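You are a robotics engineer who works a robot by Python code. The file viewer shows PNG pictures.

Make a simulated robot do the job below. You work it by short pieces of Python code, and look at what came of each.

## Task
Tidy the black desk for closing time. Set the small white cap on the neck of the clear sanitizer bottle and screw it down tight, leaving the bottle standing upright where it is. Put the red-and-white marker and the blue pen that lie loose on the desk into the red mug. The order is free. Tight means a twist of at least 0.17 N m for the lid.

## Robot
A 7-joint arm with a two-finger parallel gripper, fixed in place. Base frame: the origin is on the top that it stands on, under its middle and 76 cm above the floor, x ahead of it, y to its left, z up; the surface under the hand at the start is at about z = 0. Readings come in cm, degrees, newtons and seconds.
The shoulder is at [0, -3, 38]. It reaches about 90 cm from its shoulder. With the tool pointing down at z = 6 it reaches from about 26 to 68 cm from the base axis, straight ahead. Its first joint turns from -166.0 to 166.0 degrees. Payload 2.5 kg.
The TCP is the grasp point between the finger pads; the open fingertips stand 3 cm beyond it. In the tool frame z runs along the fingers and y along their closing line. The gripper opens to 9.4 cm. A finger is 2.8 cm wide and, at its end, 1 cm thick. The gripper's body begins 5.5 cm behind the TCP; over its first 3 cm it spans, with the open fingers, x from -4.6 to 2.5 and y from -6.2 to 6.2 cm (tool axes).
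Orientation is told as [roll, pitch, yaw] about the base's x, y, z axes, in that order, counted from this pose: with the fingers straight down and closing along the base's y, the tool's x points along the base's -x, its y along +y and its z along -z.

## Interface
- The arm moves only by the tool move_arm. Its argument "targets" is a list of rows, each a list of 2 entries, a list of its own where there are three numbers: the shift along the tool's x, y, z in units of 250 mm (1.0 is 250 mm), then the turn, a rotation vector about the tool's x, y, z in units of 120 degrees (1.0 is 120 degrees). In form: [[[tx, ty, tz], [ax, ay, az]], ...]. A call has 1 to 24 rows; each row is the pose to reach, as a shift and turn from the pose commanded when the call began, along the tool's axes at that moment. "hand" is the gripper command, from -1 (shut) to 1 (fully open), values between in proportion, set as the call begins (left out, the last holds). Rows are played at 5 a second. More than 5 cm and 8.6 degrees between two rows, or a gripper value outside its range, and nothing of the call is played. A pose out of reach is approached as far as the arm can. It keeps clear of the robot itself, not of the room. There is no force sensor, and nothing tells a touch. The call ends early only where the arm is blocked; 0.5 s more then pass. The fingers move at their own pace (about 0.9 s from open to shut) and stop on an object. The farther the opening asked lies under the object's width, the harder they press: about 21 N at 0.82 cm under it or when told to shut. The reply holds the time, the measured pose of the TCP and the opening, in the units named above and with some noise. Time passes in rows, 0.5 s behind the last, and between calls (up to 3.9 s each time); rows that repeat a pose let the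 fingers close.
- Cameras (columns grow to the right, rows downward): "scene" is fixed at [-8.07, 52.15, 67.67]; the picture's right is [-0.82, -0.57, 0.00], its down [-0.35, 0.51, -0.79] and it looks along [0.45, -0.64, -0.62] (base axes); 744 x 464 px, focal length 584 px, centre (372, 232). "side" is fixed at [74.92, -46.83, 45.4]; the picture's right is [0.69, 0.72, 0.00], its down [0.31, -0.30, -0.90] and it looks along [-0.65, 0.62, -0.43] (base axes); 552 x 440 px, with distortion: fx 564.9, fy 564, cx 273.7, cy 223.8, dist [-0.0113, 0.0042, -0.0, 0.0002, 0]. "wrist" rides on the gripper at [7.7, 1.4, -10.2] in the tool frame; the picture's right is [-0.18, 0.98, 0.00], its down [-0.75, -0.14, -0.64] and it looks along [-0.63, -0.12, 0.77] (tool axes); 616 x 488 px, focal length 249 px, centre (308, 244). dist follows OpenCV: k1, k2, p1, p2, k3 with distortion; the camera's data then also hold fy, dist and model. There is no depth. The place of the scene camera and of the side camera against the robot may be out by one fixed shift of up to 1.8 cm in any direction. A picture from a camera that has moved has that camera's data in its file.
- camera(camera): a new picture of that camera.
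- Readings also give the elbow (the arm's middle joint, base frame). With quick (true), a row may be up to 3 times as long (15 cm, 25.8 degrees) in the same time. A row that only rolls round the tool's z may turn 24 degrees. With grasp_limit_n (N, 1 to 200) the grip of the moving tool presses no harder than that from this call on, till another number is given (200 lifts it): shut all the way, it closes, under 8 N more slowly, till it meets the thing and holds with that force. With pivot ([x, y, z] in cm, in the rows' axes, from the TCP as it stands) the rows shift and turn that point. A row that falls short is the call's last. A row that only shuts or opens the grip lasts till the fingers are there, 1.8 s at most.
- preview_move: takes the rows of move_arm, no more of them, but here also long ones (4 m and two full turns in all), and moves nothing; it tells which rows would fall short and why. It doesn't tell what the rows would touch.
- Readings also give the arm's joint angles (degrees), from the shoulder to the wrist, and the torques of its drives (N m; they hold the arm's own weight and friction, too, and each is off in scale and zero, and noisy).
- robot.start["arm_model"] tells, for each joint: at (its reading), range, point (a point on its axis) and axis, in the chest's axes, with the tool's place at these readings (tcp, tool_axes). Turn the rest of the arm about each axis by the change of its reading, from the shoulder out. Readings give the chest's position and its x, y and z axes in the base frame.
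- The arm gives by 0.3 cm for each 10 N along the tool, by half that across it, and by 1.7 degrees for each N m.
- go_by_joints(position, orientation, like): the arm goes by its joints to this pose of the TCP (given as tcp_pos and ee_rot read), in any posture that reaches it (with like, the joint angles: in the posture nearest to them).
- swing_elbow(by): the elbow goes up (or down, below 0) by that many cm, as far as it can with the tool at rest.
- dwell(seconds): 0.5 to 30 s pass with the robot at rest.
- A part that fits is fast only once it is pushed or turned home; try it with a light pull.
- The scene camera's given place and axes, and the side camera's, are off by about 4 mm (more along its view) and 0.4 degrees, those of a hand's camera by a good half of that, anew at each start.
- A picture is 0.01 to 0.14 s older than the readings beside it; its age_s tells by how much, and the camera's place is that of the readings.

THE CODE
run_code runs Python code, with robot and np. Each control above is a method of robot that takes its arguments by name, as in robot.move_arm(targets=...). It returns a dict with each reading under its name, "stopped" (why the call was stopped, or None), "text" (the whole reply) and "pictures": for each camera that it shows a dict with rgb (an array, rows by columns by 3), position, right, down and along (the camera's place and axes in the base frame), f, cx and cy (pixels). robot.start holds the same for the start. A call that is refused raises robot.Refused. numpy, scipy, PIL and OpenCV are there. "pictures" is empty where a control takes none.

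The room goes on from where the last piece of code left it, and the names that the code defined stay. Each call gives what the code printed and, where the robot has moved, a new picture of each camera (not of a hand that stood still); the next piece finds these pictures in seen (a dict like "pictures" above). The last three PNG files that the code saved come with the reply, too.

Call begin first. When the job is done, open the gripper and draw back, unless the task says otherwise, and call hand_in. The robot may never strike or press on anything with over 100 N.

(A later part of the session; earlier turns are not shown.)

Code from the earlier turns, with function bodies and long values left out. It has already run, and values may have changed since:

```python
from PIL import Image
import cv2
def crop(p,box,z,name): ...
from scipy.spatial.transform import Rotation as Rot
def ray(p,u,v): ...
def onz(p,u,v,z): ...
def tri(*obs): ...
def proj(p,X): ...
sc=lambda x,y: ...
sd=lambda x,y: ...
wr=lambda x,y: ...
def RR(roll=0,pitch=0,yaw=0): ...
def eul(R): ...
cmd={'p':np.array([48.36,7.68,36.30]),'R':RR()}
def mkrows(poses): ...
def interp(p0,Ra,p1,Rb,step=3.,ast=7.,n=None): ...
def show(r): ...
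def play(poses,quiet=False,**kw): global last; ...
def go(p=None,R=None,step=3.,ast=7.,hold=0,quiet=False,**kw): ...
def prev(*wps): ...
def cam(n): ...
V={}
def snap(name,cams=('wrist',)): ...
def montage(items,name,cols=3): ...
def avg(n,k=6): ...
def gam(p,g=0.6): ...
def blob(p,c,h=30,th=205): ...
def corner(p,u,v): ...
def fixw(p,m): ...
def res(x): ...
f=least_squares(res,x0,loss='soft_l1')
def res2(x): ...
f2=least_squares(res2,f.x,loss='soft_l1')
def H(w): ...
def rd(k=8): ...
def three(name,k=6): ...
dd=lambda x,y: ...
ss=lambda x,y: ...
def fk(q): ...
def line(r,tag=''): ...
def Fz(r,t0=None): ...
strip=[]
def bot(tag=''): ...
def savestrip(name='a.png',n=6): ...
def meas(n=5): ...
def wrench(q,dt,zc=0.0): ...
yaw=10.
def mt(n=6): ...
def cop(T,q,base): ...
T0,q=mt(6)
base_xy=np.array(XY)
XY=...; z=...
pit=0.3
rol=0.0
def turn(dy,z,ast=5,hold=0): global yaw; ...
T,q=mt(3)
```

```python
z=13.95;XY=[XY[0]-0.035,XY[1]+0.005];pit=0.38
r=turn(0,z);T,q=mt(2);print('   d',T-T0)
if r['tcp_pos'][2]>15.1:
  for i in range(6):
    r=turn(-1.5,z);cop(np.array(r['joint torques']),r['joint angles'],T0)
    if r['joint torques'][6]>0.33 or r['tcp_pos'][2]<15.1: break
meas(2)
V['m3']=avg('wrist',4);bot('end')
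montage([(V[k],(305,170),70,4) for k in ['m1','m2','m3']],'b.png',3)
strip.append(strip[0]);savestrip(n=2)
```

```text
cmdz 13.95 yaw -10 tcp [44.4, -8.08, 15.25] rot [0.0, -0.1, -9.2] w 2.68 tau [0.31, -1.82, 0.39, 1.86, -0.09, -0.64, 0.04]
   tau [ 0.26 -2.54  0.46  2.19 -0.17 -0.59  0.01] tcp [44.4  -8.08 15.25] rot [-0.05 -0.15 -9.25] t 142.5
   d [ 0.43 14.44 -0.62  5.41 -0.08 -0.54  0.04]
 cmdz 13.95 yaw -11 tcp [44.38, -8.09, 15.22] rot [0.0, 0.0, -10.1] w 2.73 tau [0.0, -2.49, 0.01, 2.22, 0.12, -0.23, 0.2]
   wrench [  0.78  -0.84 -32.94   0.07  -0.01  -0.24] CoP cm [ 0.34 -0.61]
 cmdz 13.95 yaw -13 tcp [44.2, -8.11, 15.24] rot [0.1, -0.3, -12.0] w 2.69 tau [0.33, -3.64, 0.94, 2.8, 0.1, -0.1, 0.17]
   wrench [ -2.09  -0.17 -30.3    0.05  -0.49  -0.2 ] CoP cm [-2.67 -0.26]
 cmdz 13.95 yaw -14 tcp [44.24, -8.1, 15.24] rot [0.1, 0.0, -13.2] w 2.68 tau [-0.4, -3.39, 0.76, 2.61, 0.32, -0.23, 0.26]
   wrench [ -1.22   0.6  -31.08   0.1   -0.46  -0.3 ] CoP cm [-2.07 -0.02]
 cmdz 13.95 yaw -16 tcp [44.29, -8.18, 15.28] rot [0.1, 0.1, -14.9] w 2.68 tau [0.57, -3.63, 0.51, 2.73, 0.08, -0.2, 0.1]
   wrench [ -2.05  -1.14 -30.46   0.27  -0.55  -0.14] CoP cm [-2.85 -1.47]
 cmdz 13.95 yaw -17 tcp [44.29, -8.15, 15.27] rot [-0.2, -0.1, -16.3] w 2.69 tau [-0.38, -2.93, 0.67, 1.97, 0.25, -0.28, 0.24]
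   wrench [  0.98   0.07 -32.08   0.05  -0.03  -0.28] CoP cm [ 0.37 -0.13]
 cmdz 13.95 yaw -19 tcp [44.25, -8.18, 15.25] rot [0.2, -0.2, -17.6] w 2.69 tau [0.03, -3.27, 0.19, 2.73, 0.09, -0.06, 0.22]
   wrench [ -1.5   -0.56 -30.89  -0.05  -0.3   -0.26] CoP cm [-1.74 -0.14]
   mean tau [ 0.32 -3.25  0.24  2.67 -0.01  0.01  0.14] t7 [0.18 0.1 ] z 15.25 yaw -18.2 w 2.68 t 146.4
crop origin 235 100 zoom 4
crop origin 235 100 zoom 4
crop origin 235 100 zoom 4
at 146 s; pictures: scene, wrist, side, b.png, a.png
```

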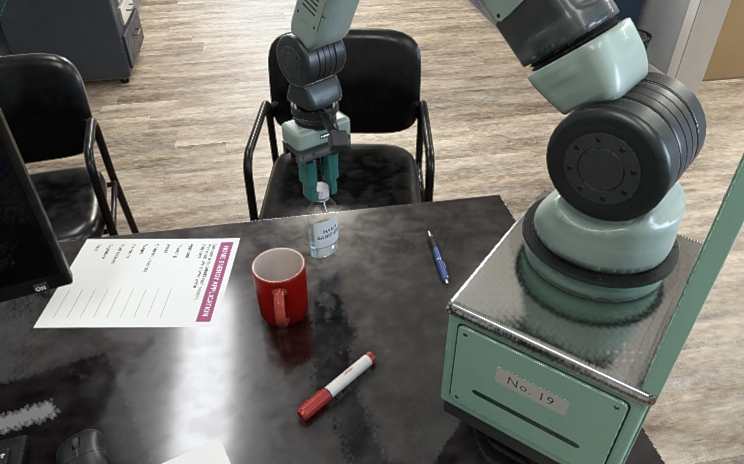

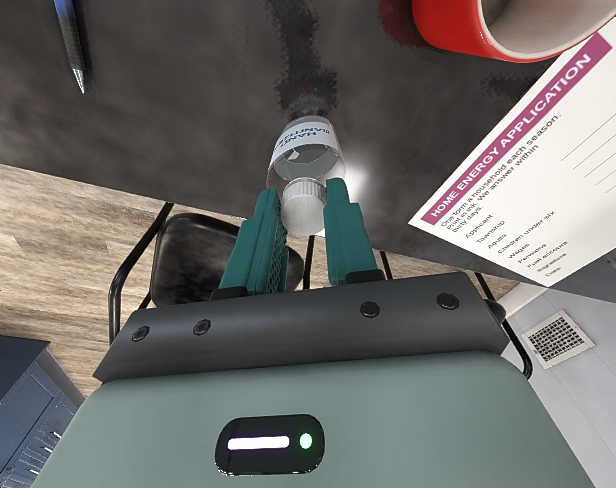

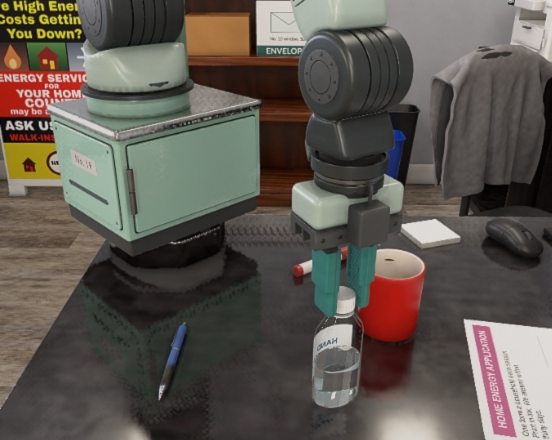

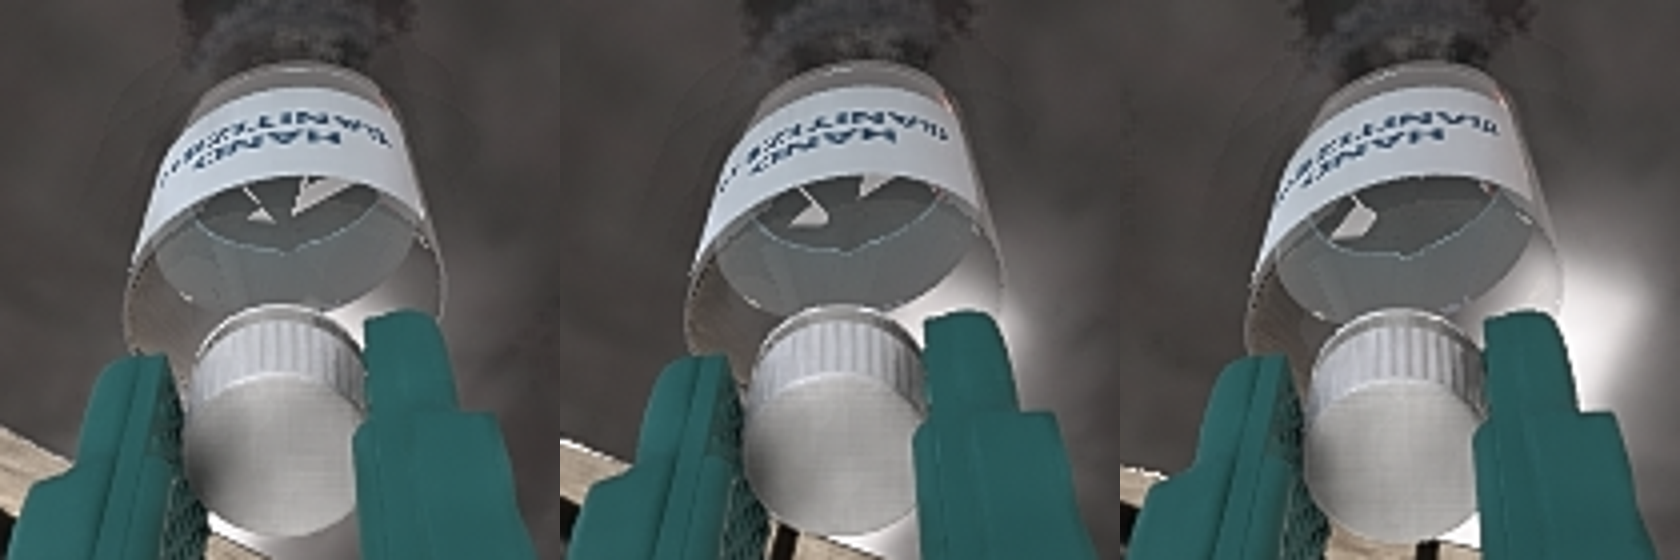

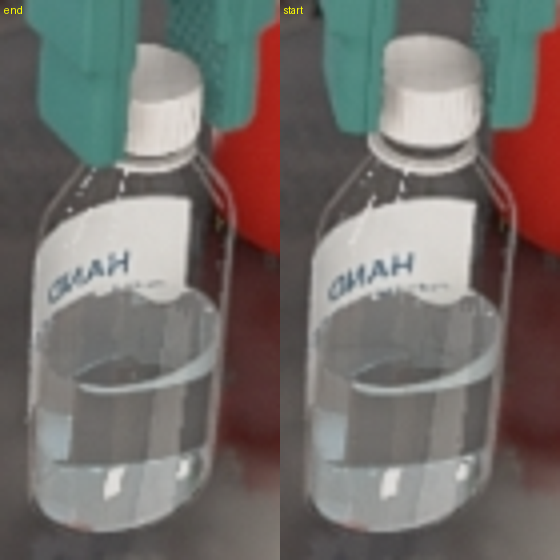

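```python
ims=[]
for k in ['k9','k10','m1','m2','m3']:
    g=V[k]['rgb'][168:204,278:332].astype(float).mean(2)
    g=np.clip((g-120)*2.4,0,255).astype(np.uint8)
    ims.append(cv2.resize(g,None,fx=14,fy=7,interpolation=cv2.INTER_CUBIC))
Image.fromarray(np.vstack(ims)).save('a.png')
import matplotlib
matplotlib.use('Agg')
import matplotlib.pyplot as plt
plt.figure(figsize=(10,6))
for i,k in enumerate(['k9','k10','m1','m2','m3']):
    g=V[k]['rgb'][184:191,286:326].astype(float).mean((0,2)); plt.plot(np.arange(286,326),g-cv2.GaussianBlur(g[None],(0,0),2)[0]+i*20,'.-',label=k)
plt.legend();plt.grid();plt.savefig('b.png')
```

```text
Traceback (most recent call last):
  File "code30", line 8, in <module>
    import matplotlib
ModuleNotFoundError: No module named 'matplotlib'
at 146 s; pictures: a.png
```

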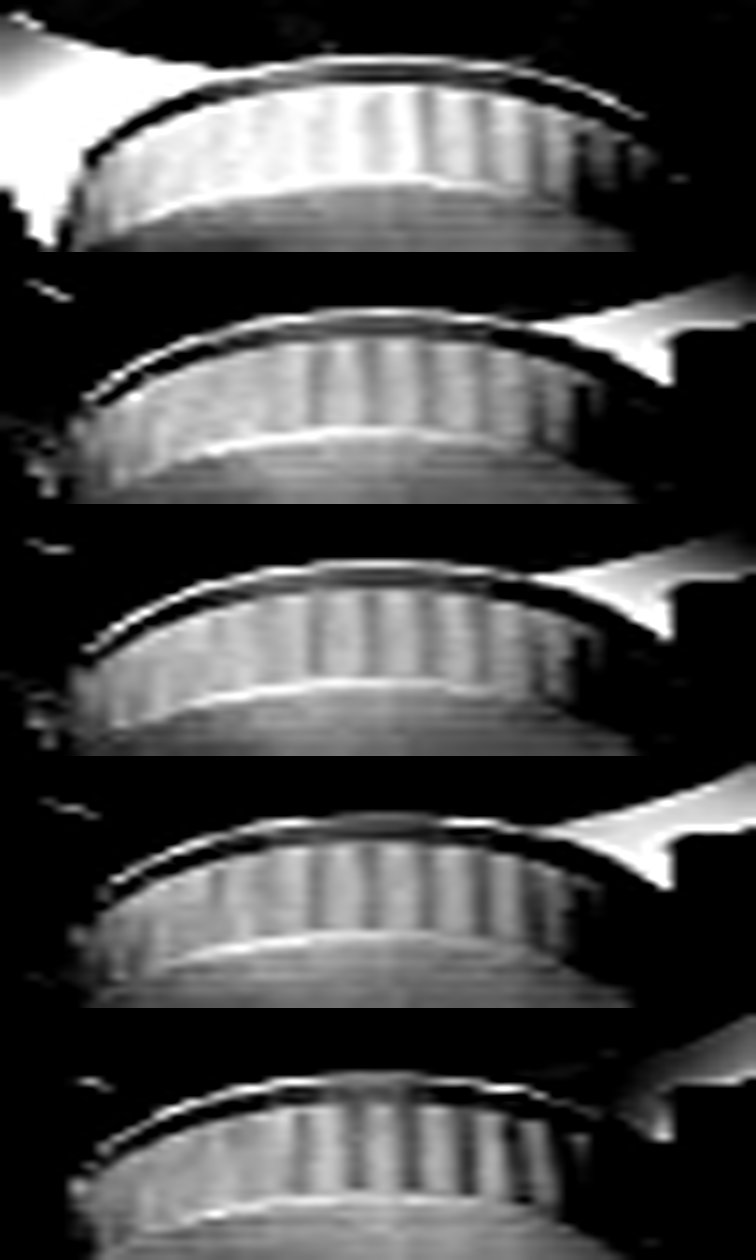

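```python
x0,y0=XY
for z,fr in ((14.3,.25),(14.7,.52),(15.05,.8),(15.33,1.0)):
    XY=[x0+0.22*fr,y0-0.02*fr];pit=0.38*(1-fr);r=turn(0,z)
go(hand=H(6),hold=4)
go([44.25,-8.1,22],RR(0,0,yaw),step=2,hold=1)
V['n1']=avg('side',3);V['n1s']=avg('scene',3)
a=Image.fromarray(gam(V['dA'],.8)['rgb']).crop((300,275,380,415)).resize((480,840),Image.BICUBIC)
b=Image.fromarray(gam(V['n1'],.8)['rgb']).crop((300,275,380,415)).resize((480,840),Image.BICUBIC)
Image.fromarray(np.hstack([a,b])).save('a.png')
```

```text
cmdz 14.30 yaw -19 tcp [44.28, -8.19, 15.25] rot [0.3, -0.1, -18.3] w 2.68 tau [0.73, -6.05, 0.37, 0.77, -0.11, -0.13, 0.01]
 cmdz 14.70 yaw -19 tcp [44.26, -8.2, 15.26] rot [0.3, -0.1, -18.3] w 2.68 tau [0.65, -11.77, 0.25, -0.16, -0.14, 0.18, 0.02]
 cmdz 15.05 yaw -19 tcp [44.25, -8.17, 15.26] rot [0.2, -0.1, -18.4] w 2.68 tau [-0.36, -15.86, 0.31, -1.46, -0.1, 0.44, 0.02]
 cmdz 15.33 yaw -18 tcp [44.21, -8.05, 15.28] rot [-0.1, 0.0, -18.3] w 2.68 tau [0.29, -17.59, 0.35, -3.46, -0.18, -0.16, 0.01]
t 149.8 tcp [44.24, -8.16, 15.4] rot [-0.1, 0.0, -18.3] w 5.95 | cmd [44.24 -8.12 15.33] [  0.    0.  -18.5] stopped None
   q [5.1, 40.9, -2.0, 112.6, 2.7, 26.5, 9.5] tau [-0.03, -16.79, 0.72, -3.29, -0.09, -0.06, -0.03]
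t 151.1 tcp [44.3, -8.03, 21.94] rot [-0.1, 0.0, -18.3] w 5.95 | cmd [44.25 -8.1  22.  ] [  0.    0.  -18.5] stopped None
   q [6.1, 32.7, -0.6, 112.1, 0.3, 35.2, 11.6] tau [-0.08, -15.55, 0.73, -4.36, -0.08, 0.05, -0.01]
at 151 s; pictures: scene, wrist, side, a.png
```

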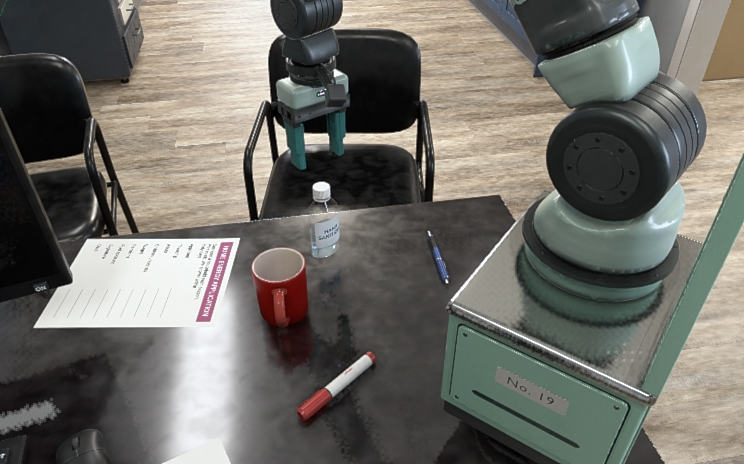

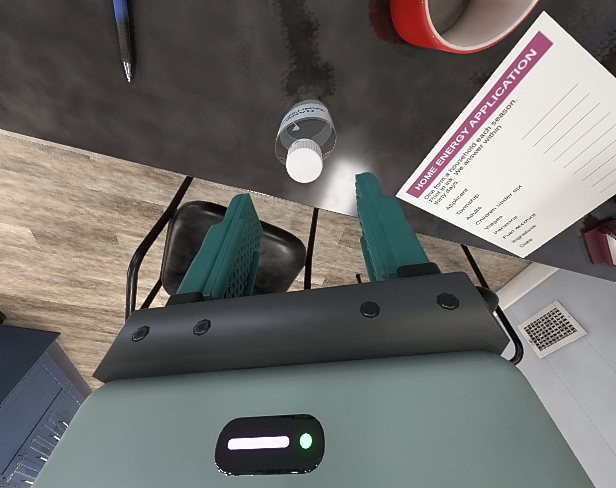

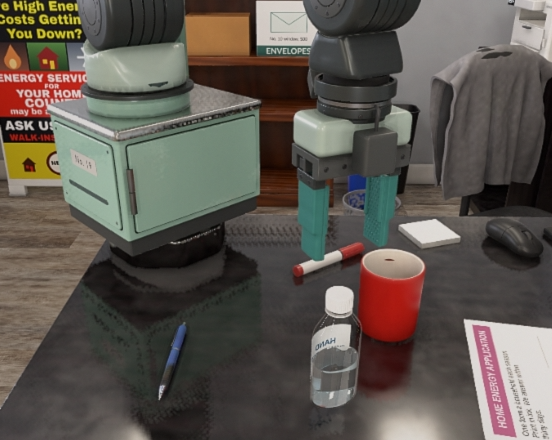

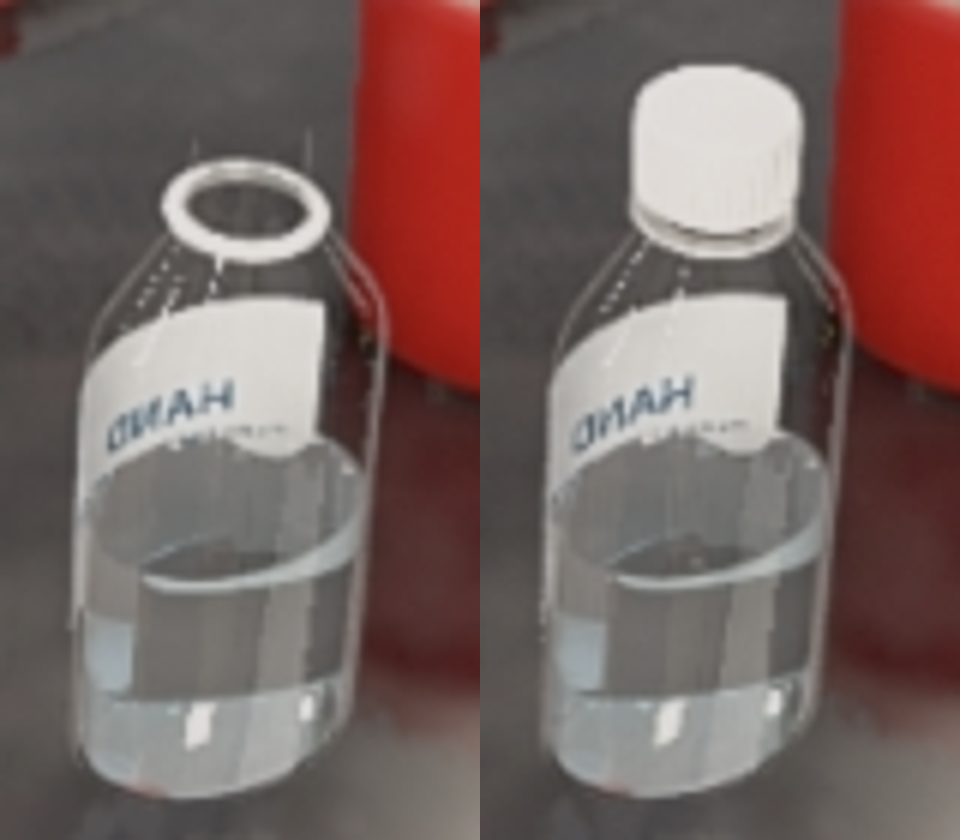

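```python
def Raz(az,tilt):
    # camera side faces azimuth az; tilt>0: fingers lean toward az (camera on the high side)
    h=np.array([np.cos(np.radians(az)),np.sin(np.radians(az)),0]);dn=np.array([0,0,-1.]);t=np.radians(tilt)
    a=dn*np.cos(t)+h*np.sin(t); x=h*np.cos(t)-dn*np.sin(t)
    return np.array([x,np.cross(a,x),a]).T
print(Raz(180,0))
off=np.array([0.27,-0.07,0.6])
mt_=np.array([23.5,7.28,1.83])-off; mc_=np.array([25.38,20.46,1.8])-off
d=(mt_-mc_);d[2]=0;Lm=np.linalg.norm(d);d/=Lm;az=np.degrees(np.arctan2(d[1],d[0]))%360;print(Lm,az)
g=mc_+d*3.6;g[2]=1.05
Rp=Raz(az,40);tcp=g-Rp[:,2]*3.0;print(g,tcp)
MUG=np.array([40.35,6.85,9.6])
Rr=Raz(195,-48)
prev(([36,5,26],Raz(220,0)),(tcp+[0,0,12],Raz(az,20)),(tcp+[0,0,6],Rp),(tcp,Rp),(tcp+[0,0,18],Rp),([32,14,27],Raz(230,0)),(MUG+[-2.2,-.6,15],Rr),(MUG+[-2.2,-.6,3.5],Rr))
```

```text
[[-1.  0.  0.]
 [ 0.  1.  0.]
 [ 0.  0. -1.]]
13.31340677662934 261.88207010784765
[24.6  16.97  1.05] [24.87 18.88  3.35]
would fall short: row 7, 8 (row 7: joint 4 at its end (1 is at the shoulder); short by 2.9 cm and 17.0 degrees; no clear posture reaches the last pose from here; it does with the tool turned by [-10.0, -3.0, -11.0] degrees about the base axes)
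at 151 s; pictures: scene, wrist, side
```

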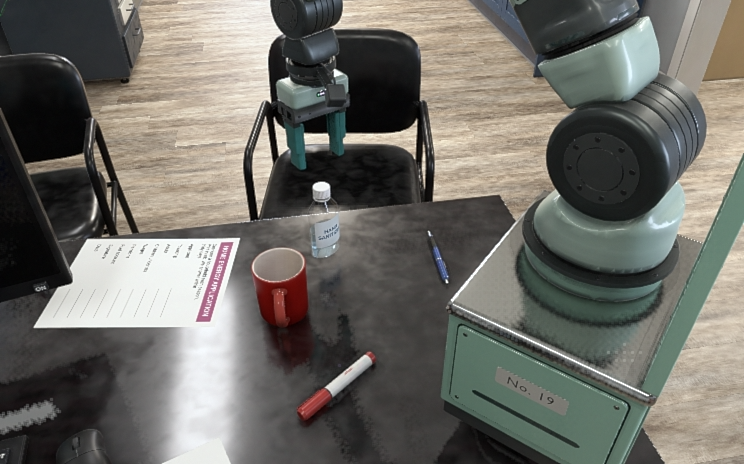

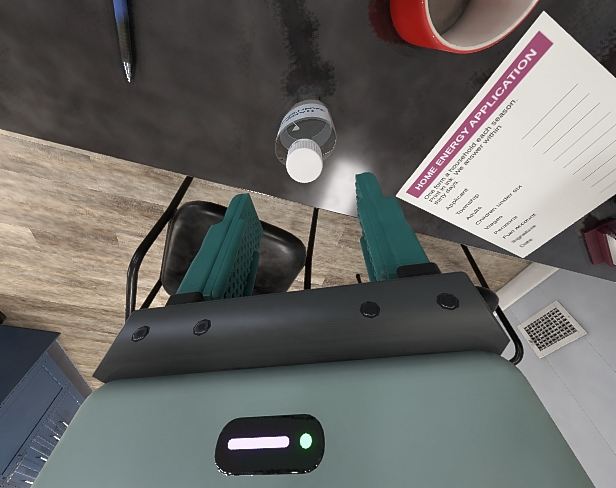

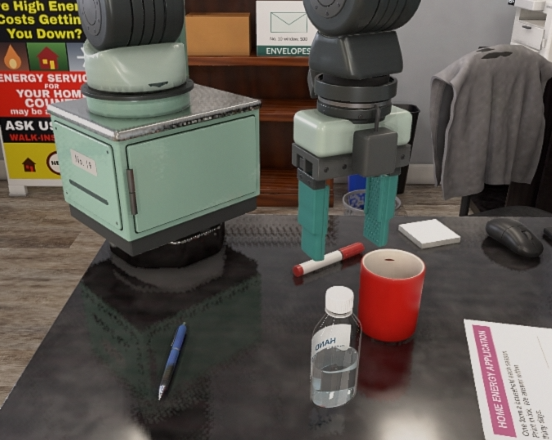

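```python
Rr=Raz(100,-48)
prev(([36,5,26],Raz(220,0)),(tcp+[0,0,12],Raz(az,20)),(tcp+[0,0,6],Rp),(tcp,Rp),(tcp+[0,0,18],Rp),([34,18,26],Raz(230,0)),([38,16,26],Raz(160,0)),([39,14,26],Raz(100,0)),(MUG+[-.4,2.2,15],Rr),(MUG+[-.4,2.2,3.5],Rr))
go([42,-4,26],Raz(170,0))
go([36,7,26],Raz(220,0),hand=H(4.5)); V['p0']=avg('wrist',3)
go(tcp+[2,0,14],Raz(az,20),hold=1); V['p1']=avg('wrist',3)
go(tcp+[0,0,6],Rp,hold=2); V['p2']=avg('wrist',3)
Image.fromarray(np.hstack([V['p0']['rgb'][:320],V['p1']['rgb'][:320]])).save('a.png')
crop(V['p2'],(200,0,420,290),4,'b.png')
```

```text
every row is in reach
t 152.3 tcp [42.05, -4.04, 25.88] rot [0.0, -0.1, -9.8] w 5.95 | cmd [42. -4. 26.] [  0.   0. -10.] stopped None
   q [2.9, 25.2, 1.9, 116.5, -1.3, 38.2, 9.6] tau [-0.29, -14.21, 0.66, -4.2, -0.18, -0.12, 0.03]
t 154.3 tcp [35.93, 6.93, 25.88] rot [-0.2, -0.2, 39.9] w 4.49 | cmd [36.  7. 26.] [ 0.  0. 40.] stopped None
   q [-2.1, 20.4, 15.5, 126.0, -9.7, 34.4, -15.1] tau [0.27, -11.89, 1.71, -4.58, 0.01, 0.04, -0.02]
t 156.3 tcp [26.83, 18.72, 17.26] rot [-0.3, 19.9, 81.9] w 4.49 | cmd [26.87 18.88 17.35] [-0.   20.   81.88] stopped None
   q [-32.5, 37.3, 16.4, 122.3, -32.1, 43.2, -7.2] tau [0.31, -14.89, 1.63, -2.13, -0.24, 0.31, -0.02]
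t 157.4 tcp [24.91, 18.91, 9.31] rot [-0.2, 40.1, 81.8] w 4.49 | cmd [24.87 18.88  9.35] [-0.   40.   81.88] stopped None
   q [-43.7, 56.7, 11.1, 109.8, -33.4, 56.9, 0.3] tau [0.37, -18.17, 2.01, -0.96, -0.17, 0.66, -0.03]
at 157 s; pictures: scene, wrist, side, a.png, b.png
```

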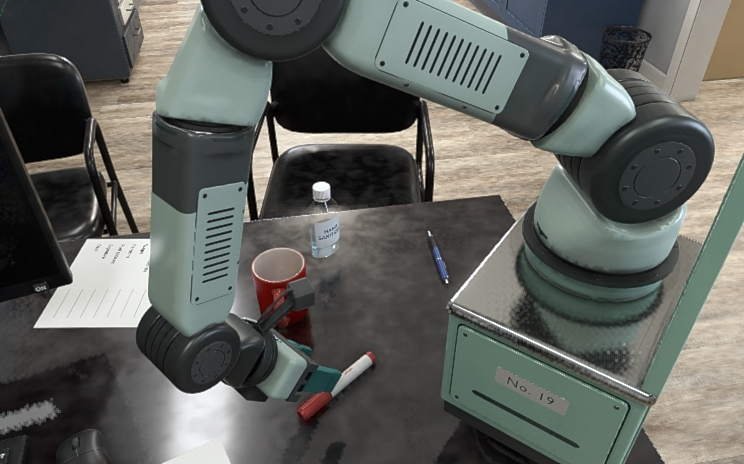

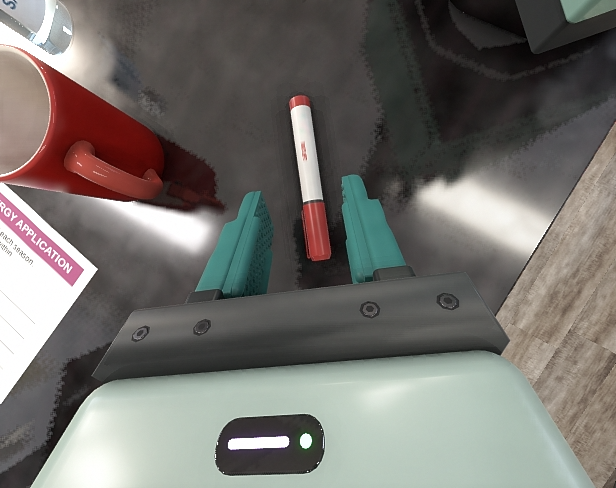

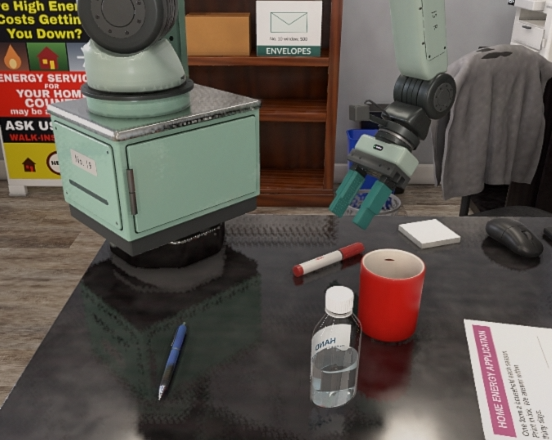

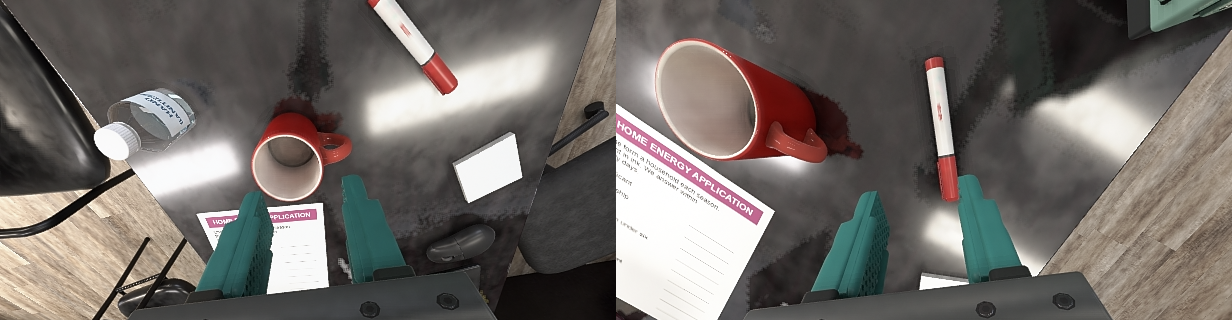

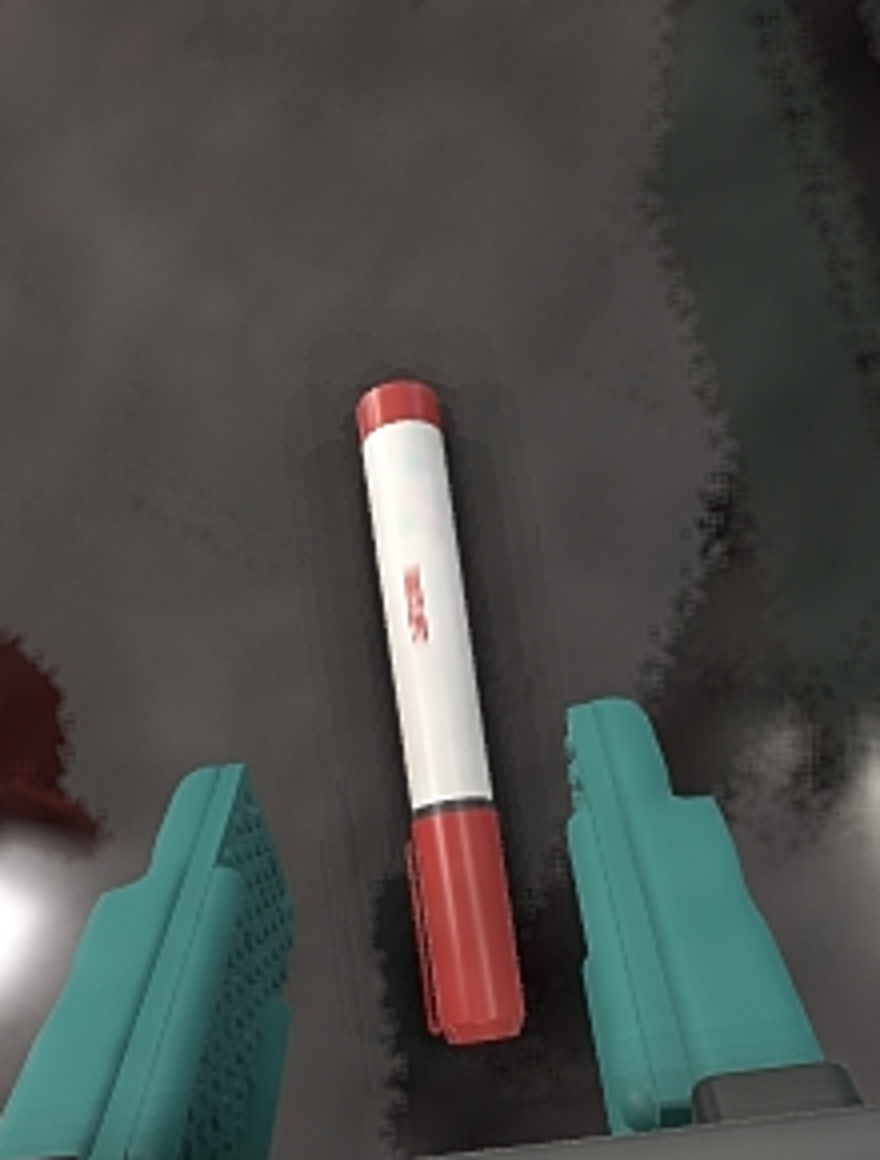

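```python
Mf=(f.x[:6]+f2.x[:6])/2
w=fixw(V['p2'],Mf)
pp=lambda x,y,z:onz(w,200+x/4,y/4,z)
A=pp(398,405,1.0);Bm=pp(485,1030,1.0);print(A,Bm,pp(454,812,1.0),'dia',np.linalg.norm(pp(385,620,1)-pp(470,610,1)),np.linalg.norm(pp(425,930,1)-pp(512,920,1)))
w0=fixw(V['p0'],Mf)
for z in (9.4,9.7):
    pts=np.array([onz(w0,u,v,z) for u,v in [(251.5,165),(323.5,168),(288,135),(287,200.5),(262,143),(313,143),(263,190),(313,190)]])
    Aq=np.c_[2*pts[:,:2],np.ones(len(pts))];sol=np.linalg.lstsq(Aq,(pts[:,:2]**2).sum(1),rcond=None)[0];print(z,sol[:2],np.sqrt(sol[2]+sol[:2]@sol[:2]))
```

```text
[23.33  7.29  1.  ] [25.17 20.55  1.  ] [24.54 15.94  1.  ] dia 1.8200428966739821 1.8544802603076194
9.4 [40.51  6.77] 3.9248475567492567
9.7 [40.38  6.73] 3.8806521000827394
at 157 s; pictures: none, as the robot has not moved
```

```python
MUG=np.array([40.42,6.76,9.6])
d=A-Bm;d[2]=0;Lm=np.linalg.norm(d);d/=Lm;az=np.degrees(np.arctan2(d[1],d[0]))%360
g=Bm+d*3.5+[0.08,0,0];g[2]=1.1
Rp=Raz(az,40);tcp=g-Rp[:,2]*3.0
go(tcp+[0,0,1.5],Rp,step=1.5,hold=1)
go(tcp,Rp,step=.5,hold=1)
V['p3']=avg('wrist',3);V['p3d']=avg('side',2)
go(hand=-1,grasp_limit_n=12,hold=6)
V['p4']=avg('wrist',3)
montage([(V[k],(305,150),130,3) for k in ['p3','p4']],'a.png',2)
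crop(gam(V['p3d']),(280,200,400,300),7,'b.png')
```

```text
t 158.4 tcp [25.02, 19.04, 4.67] rot [-0.2, 40.1, 81.8] w 4.49 | cmd [25.03 18.99  4.9 ] [-0.   40.   82.12] stopped None
   q [-44.6, 63.2, 9.7, 106.1, -34.7, 54.0, 1.6] tau [-0.38, -18.9, 1.69, -0.37, -0.15, 0.69, 0.03]
t 159.4 tcp [25.02, 19.05, 3.48] rot [-0.1, 40.0, 81.7] w 4.49 | cmd [25.03 18.99  3.4 ] [-0.   40.   82.12] stopped None
   q [-44.9, 65.2, 9.4, 104.8, -35.1, 53.2, 1.9] tau [-0.22, -18.41, 2.11, -0.64, 0.01, 0.79, -0.05]
t 163.0 tcp [25.09, 18.87, 3.35] rot [-0.1, 40.0, 81.7] w 0.0 | cmd [25.03 18.99  3.4 ] [-0.   40.   82.12] stopped None
   q [-45.0, 65.2, 9.3, 105.0, -35.1, 53.1, 2.0] tau [-0.13, -18.76, 1.9, -0.56, -0.05, 0.71, -0.02]
crop origin 175 20 zoom 3
crop origin 175 20 zoom 3
at 163 s; pictures: scene, wrist, side, a.png, b.png
```

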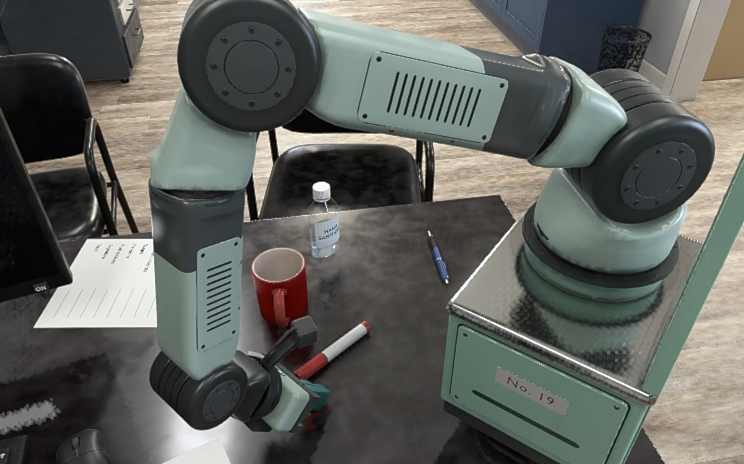

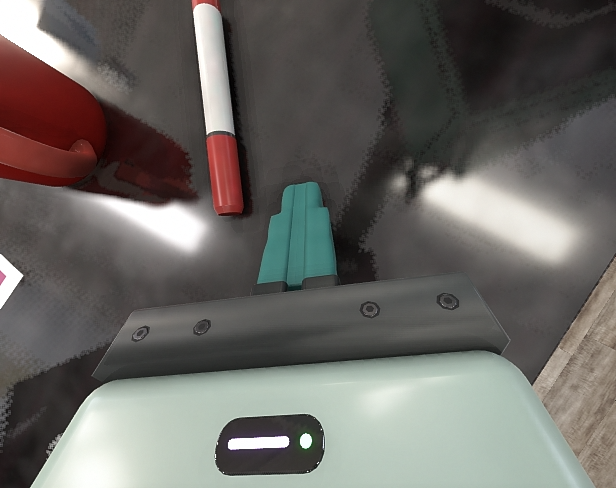

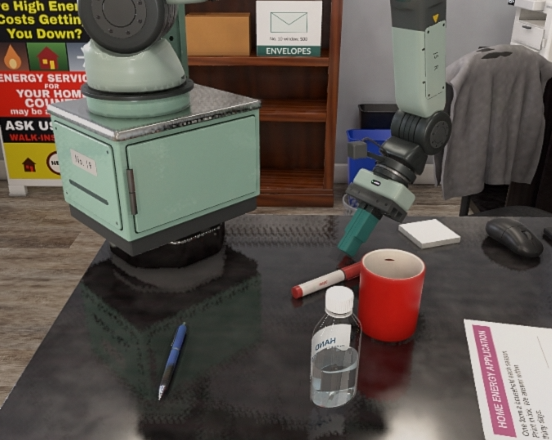

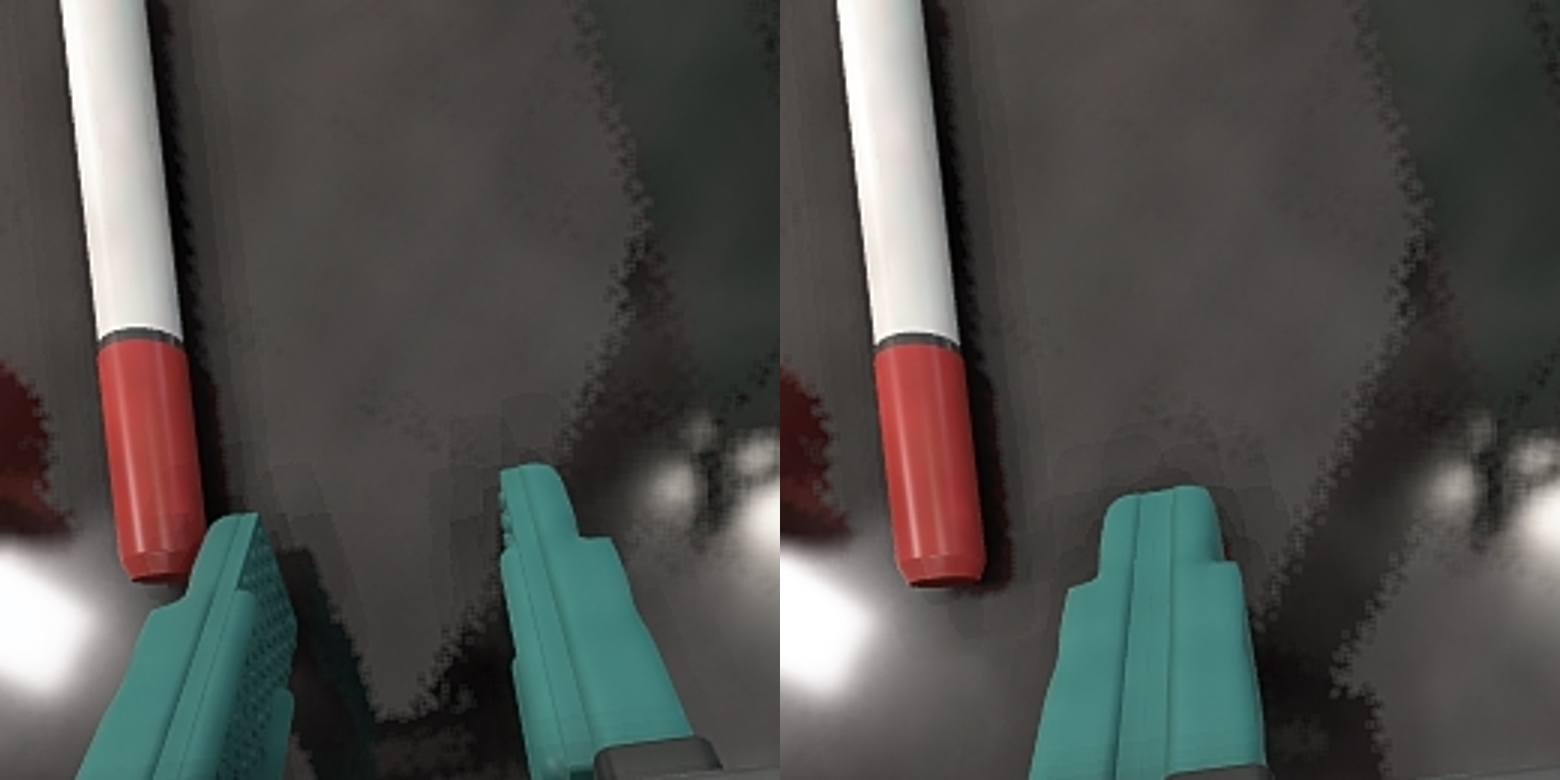

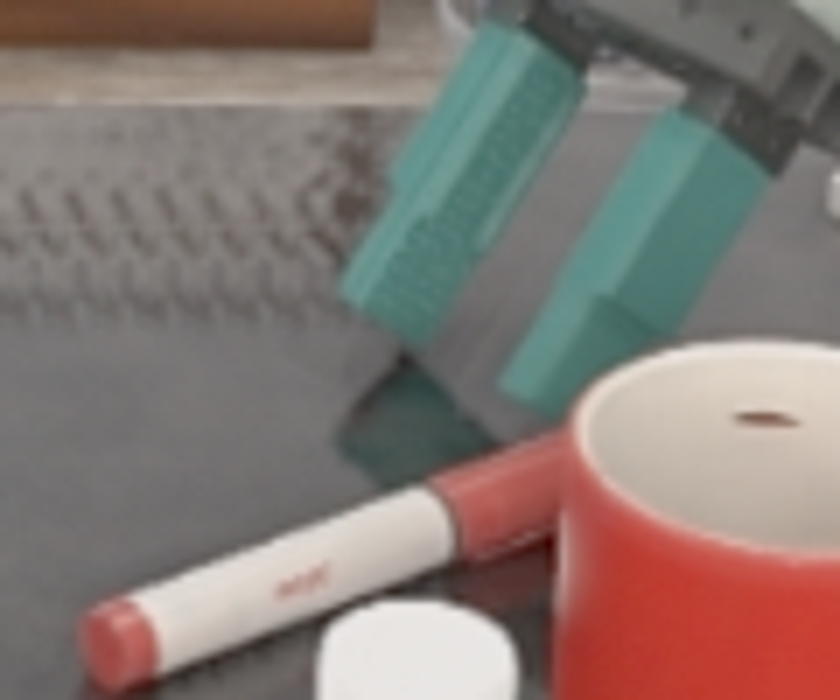

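```python
go(tcp+[0,0,6],Rp,step=1.5,hand=H(4.5),grasp_limit_n=200,hold=2)
V['p5']=avg('wrist',3)
crop(V['p5'],(150,0,370,290),4,'b.png')
w=fixw(V['p4'],Mf);print(onz(w,229,210,1.0),onz(w,221,136,1.0),onz(w,205,8,1.0))
```

```text
t 164.3 tcp [25.09, 18.99, 9.42] rot [0.0, 39.9, 81.9] w 4.49 | cmd [25.03 18.99  9.4 ] [-0.   40.   82.12] stopped None
   q [-43.7, 56.4, 10.9, 109.6, -33.2, 56.9, -0.2] tau [-0.3, -17.47, 1.82, -1.32, -0.1, 0.83, -0.04]
[29.55 15.92  1.  ] [28.76 11.25  1.  ] [27.52  3.07  1.  ]
at 164 s; pictures: scene, wrist, side, b.png
```

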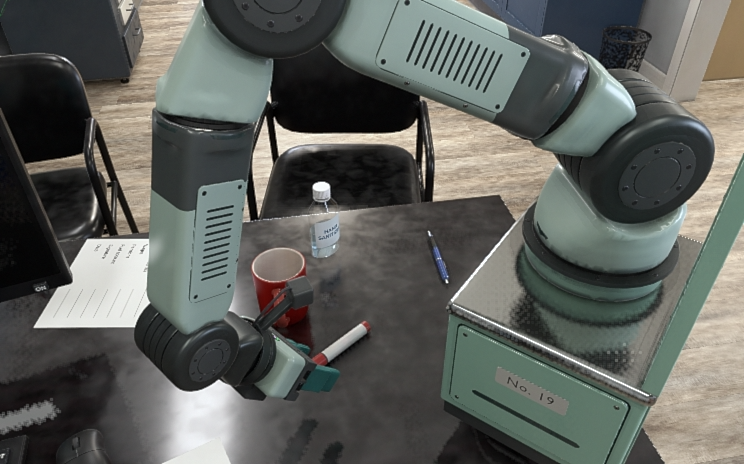

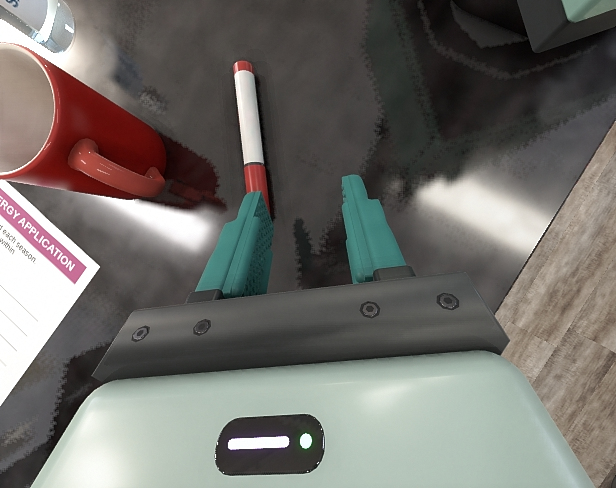

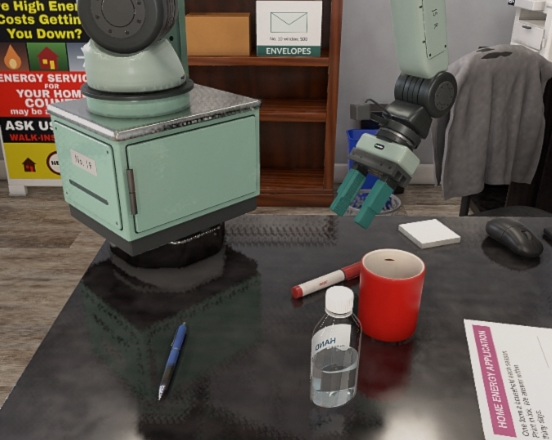

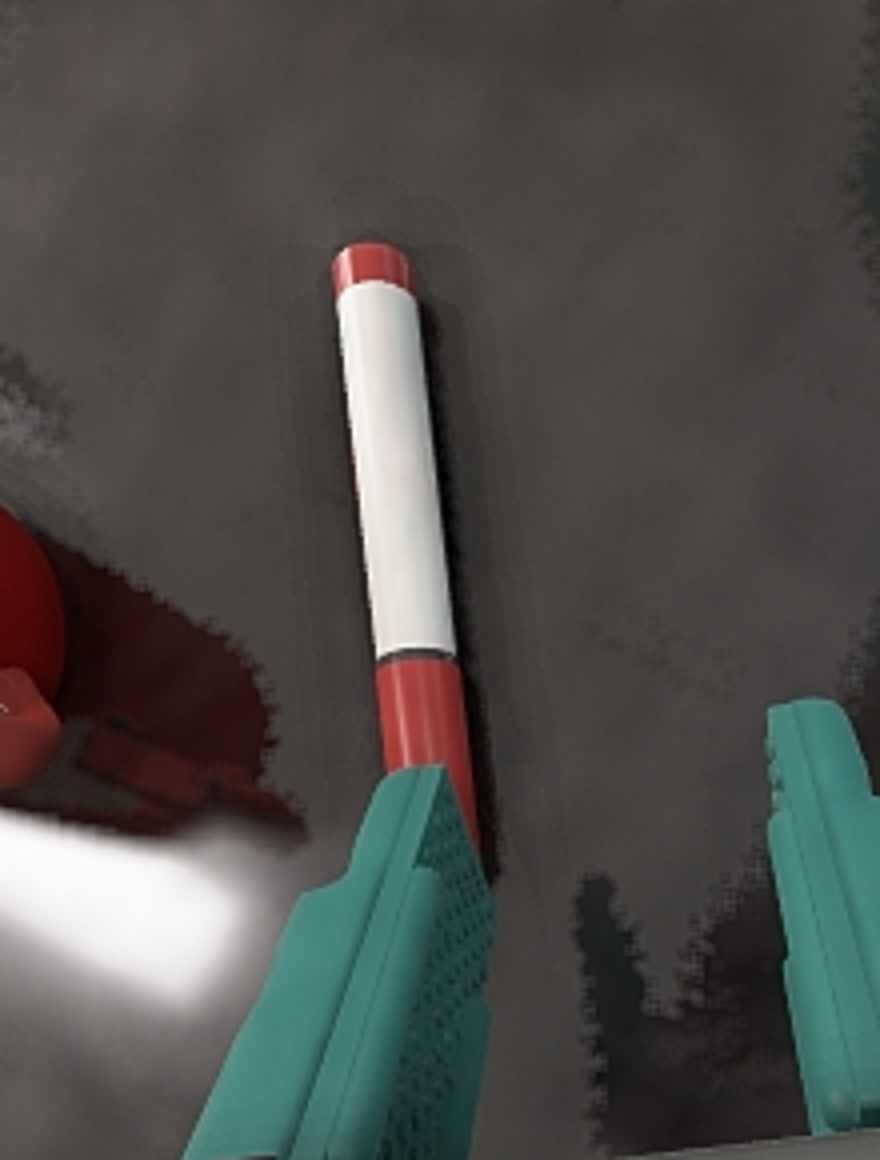

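```python
w=fixw(V['p5'],Mf)
A=onz(w,150+371/4,268/4,1.0);J=onz(w,150+418/4,664/4,1.0);print(A,J)
print('handle',tri((fixw(V['p0'],Mf),351,146),(fixw(V['p1'],Mf),200,150)), onz(w0,351,146,5.5))
d=A-J;d[2]=0;d/=np.linalg.norm(d);az=np.degrees(np.arctan2(d[1],d[0]))%360;Bm=J-d*4.65;print(az,Bm)
g=Bm+d*3.5+[0.05,0,0];g[2]=1.12
Rp=Raz(az,40);tcp=g-Rp[:,2]*3.0
go(tcp+[0,0,6],Rp,step=2)
go(tcp+[0,0,2.5],Rp,step=1.5,hold=1)
```

```text
[27.45  2.75  1.  ] [28.79 11.36  1.  ]
handle (array([35.16, 11.92,  7.37]), [0.14, 0.14]) [35.7  12.57  5.5 ]
261.14796320939627 [29.5  15.95  1.  ]
t 165.5 tcp [29.35, 14.16, 9.35] rot [0.0, 40.0, 81.4] w 4.49 | cmd [29.31 14.4   9.42] [-0.   40.   81.15] stopped None
   q [-37.9, 55.7, 7.5, 110.9, -36.7, 54.6, -4.8] tau [-0.71, -18.21, 1.15, -0.91, -0.23, 0.63, 0.04]
t 166.5 tcp [29.4, 14.27, 5.94] rot [-0.1, 40.0, 81.4] w 4.49 | cmd [29.31 14.4   5.92] [-0.   40.   81.15] stopped None
   q [-38.8, 60.9, 6.5, 108.3, -37.8, 52.2, -3.2] tau [-0.59, -18.82, 1.34, -0.59, -0.18, 0.66, -0.01]
at 166 s; pictures: scene, wrist, side
```

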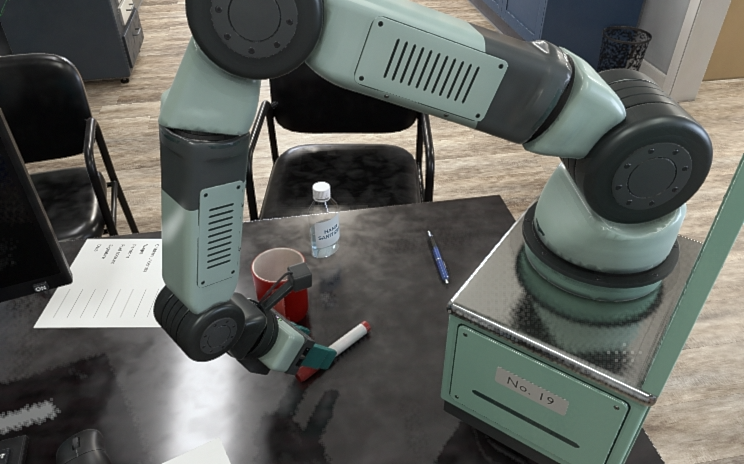

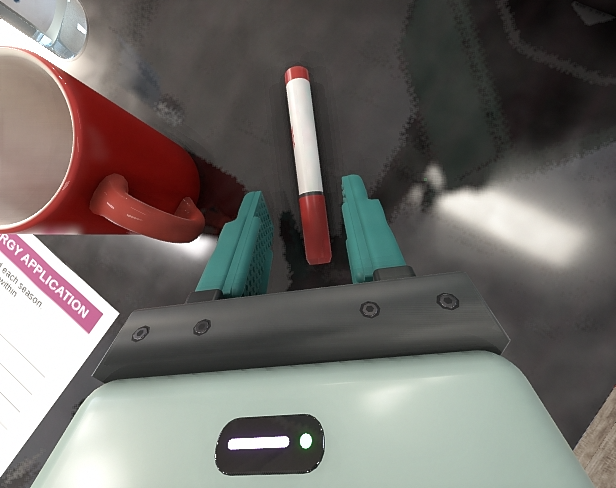

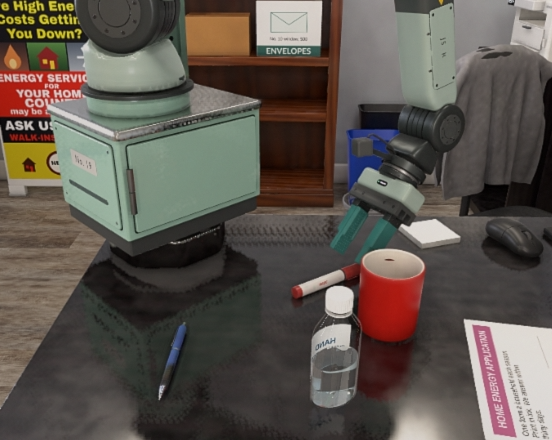

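```python
go(tcp+[-0.1,0,0],Rp,step=.6,hold=1)
```

```text
t 167.8 tcp [29.27, 14.35, 3.37] rot [-0.1, 40.0, 81.4] w 4.49 | cmd [29.21 14.4   3.42] [-0.   40.   81.15] stopped None
   q [-39.3, 64.6, 5.9, 106.2, -38.4, 50.6, -2.3] tau [-0.46, -17.88, 1.0, -0.89, -0.2, 0.64, 0.02]
at 168 s; pictures: scene, wrist, side
```

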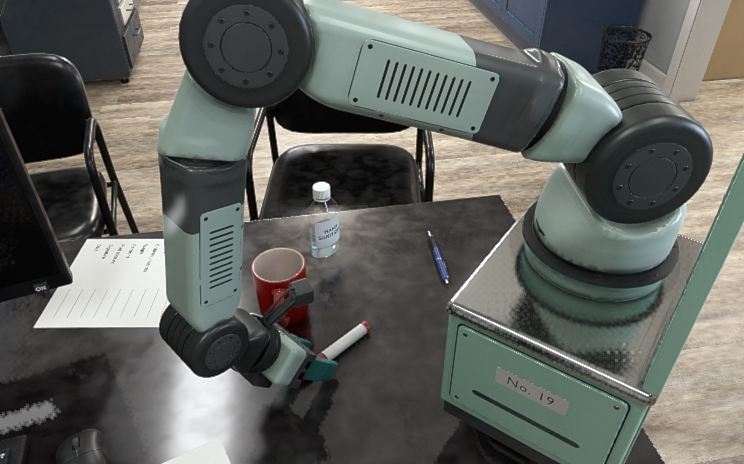

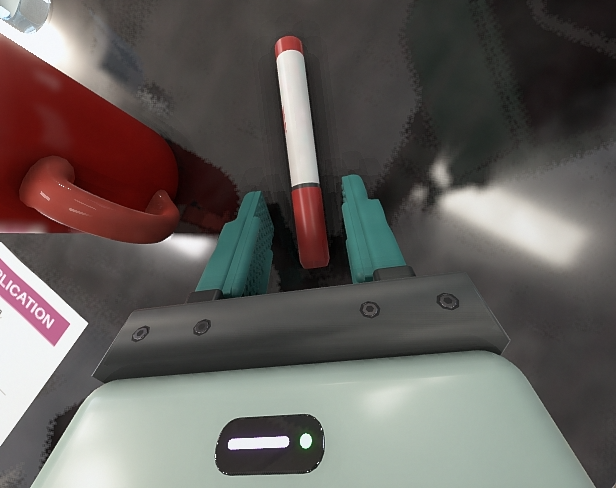

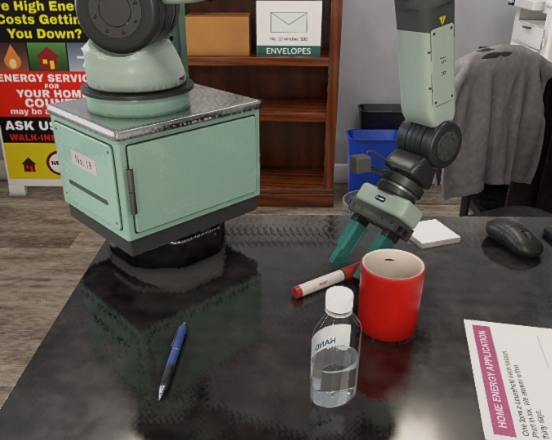

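```python
go(hand=-1,grasp_limit_n=15,hold=6)
V['p6']=avg('wrist',2)
Pg=cmd['p'].copy();Rg=cmd['R'].copy()
go(Pg+[-.5,0,5],None,step=1,hold=1)
V['p7']=avg('wrist',2)
montage([(V[k],(305,150),130,3) for k in ['p6','p7']],'a.png',2)
```

```text
t 170.4 tcp [29.28, 14.34, 3.34] rot [-0.1, 40.0, 81.0] w 1.72 | cmd [29.21 14.4   3.42] [-0.   40.   81.15] stopped None
   q [-39.2, 64.7, 5.9, 106.0, -38.1, 50.7, -2.2] tau [-0.26, -18.54, 1.32, -0.65, -0.1, 0.66, -0.02]
t 172.0 tcp [28.81, 14.41, 8.35] rot [-0.1, 40.0, 81.0] w 1.72 | cmd [28.71 14.4   8.42] [-0.   40.   81.15] stopped None
   q [-38.7, 57.1, 7.2, 110.7, -36.5, 53.5, -3.7] tau [-0.63, -18.38, 1.72, -0.72, -0.03, 0.85, 0.03]
crop origin 175 20 zoom 3
crop origin 175 20 zoom 3
at 172 s; pictures: scene, wrist, side, a.png
```

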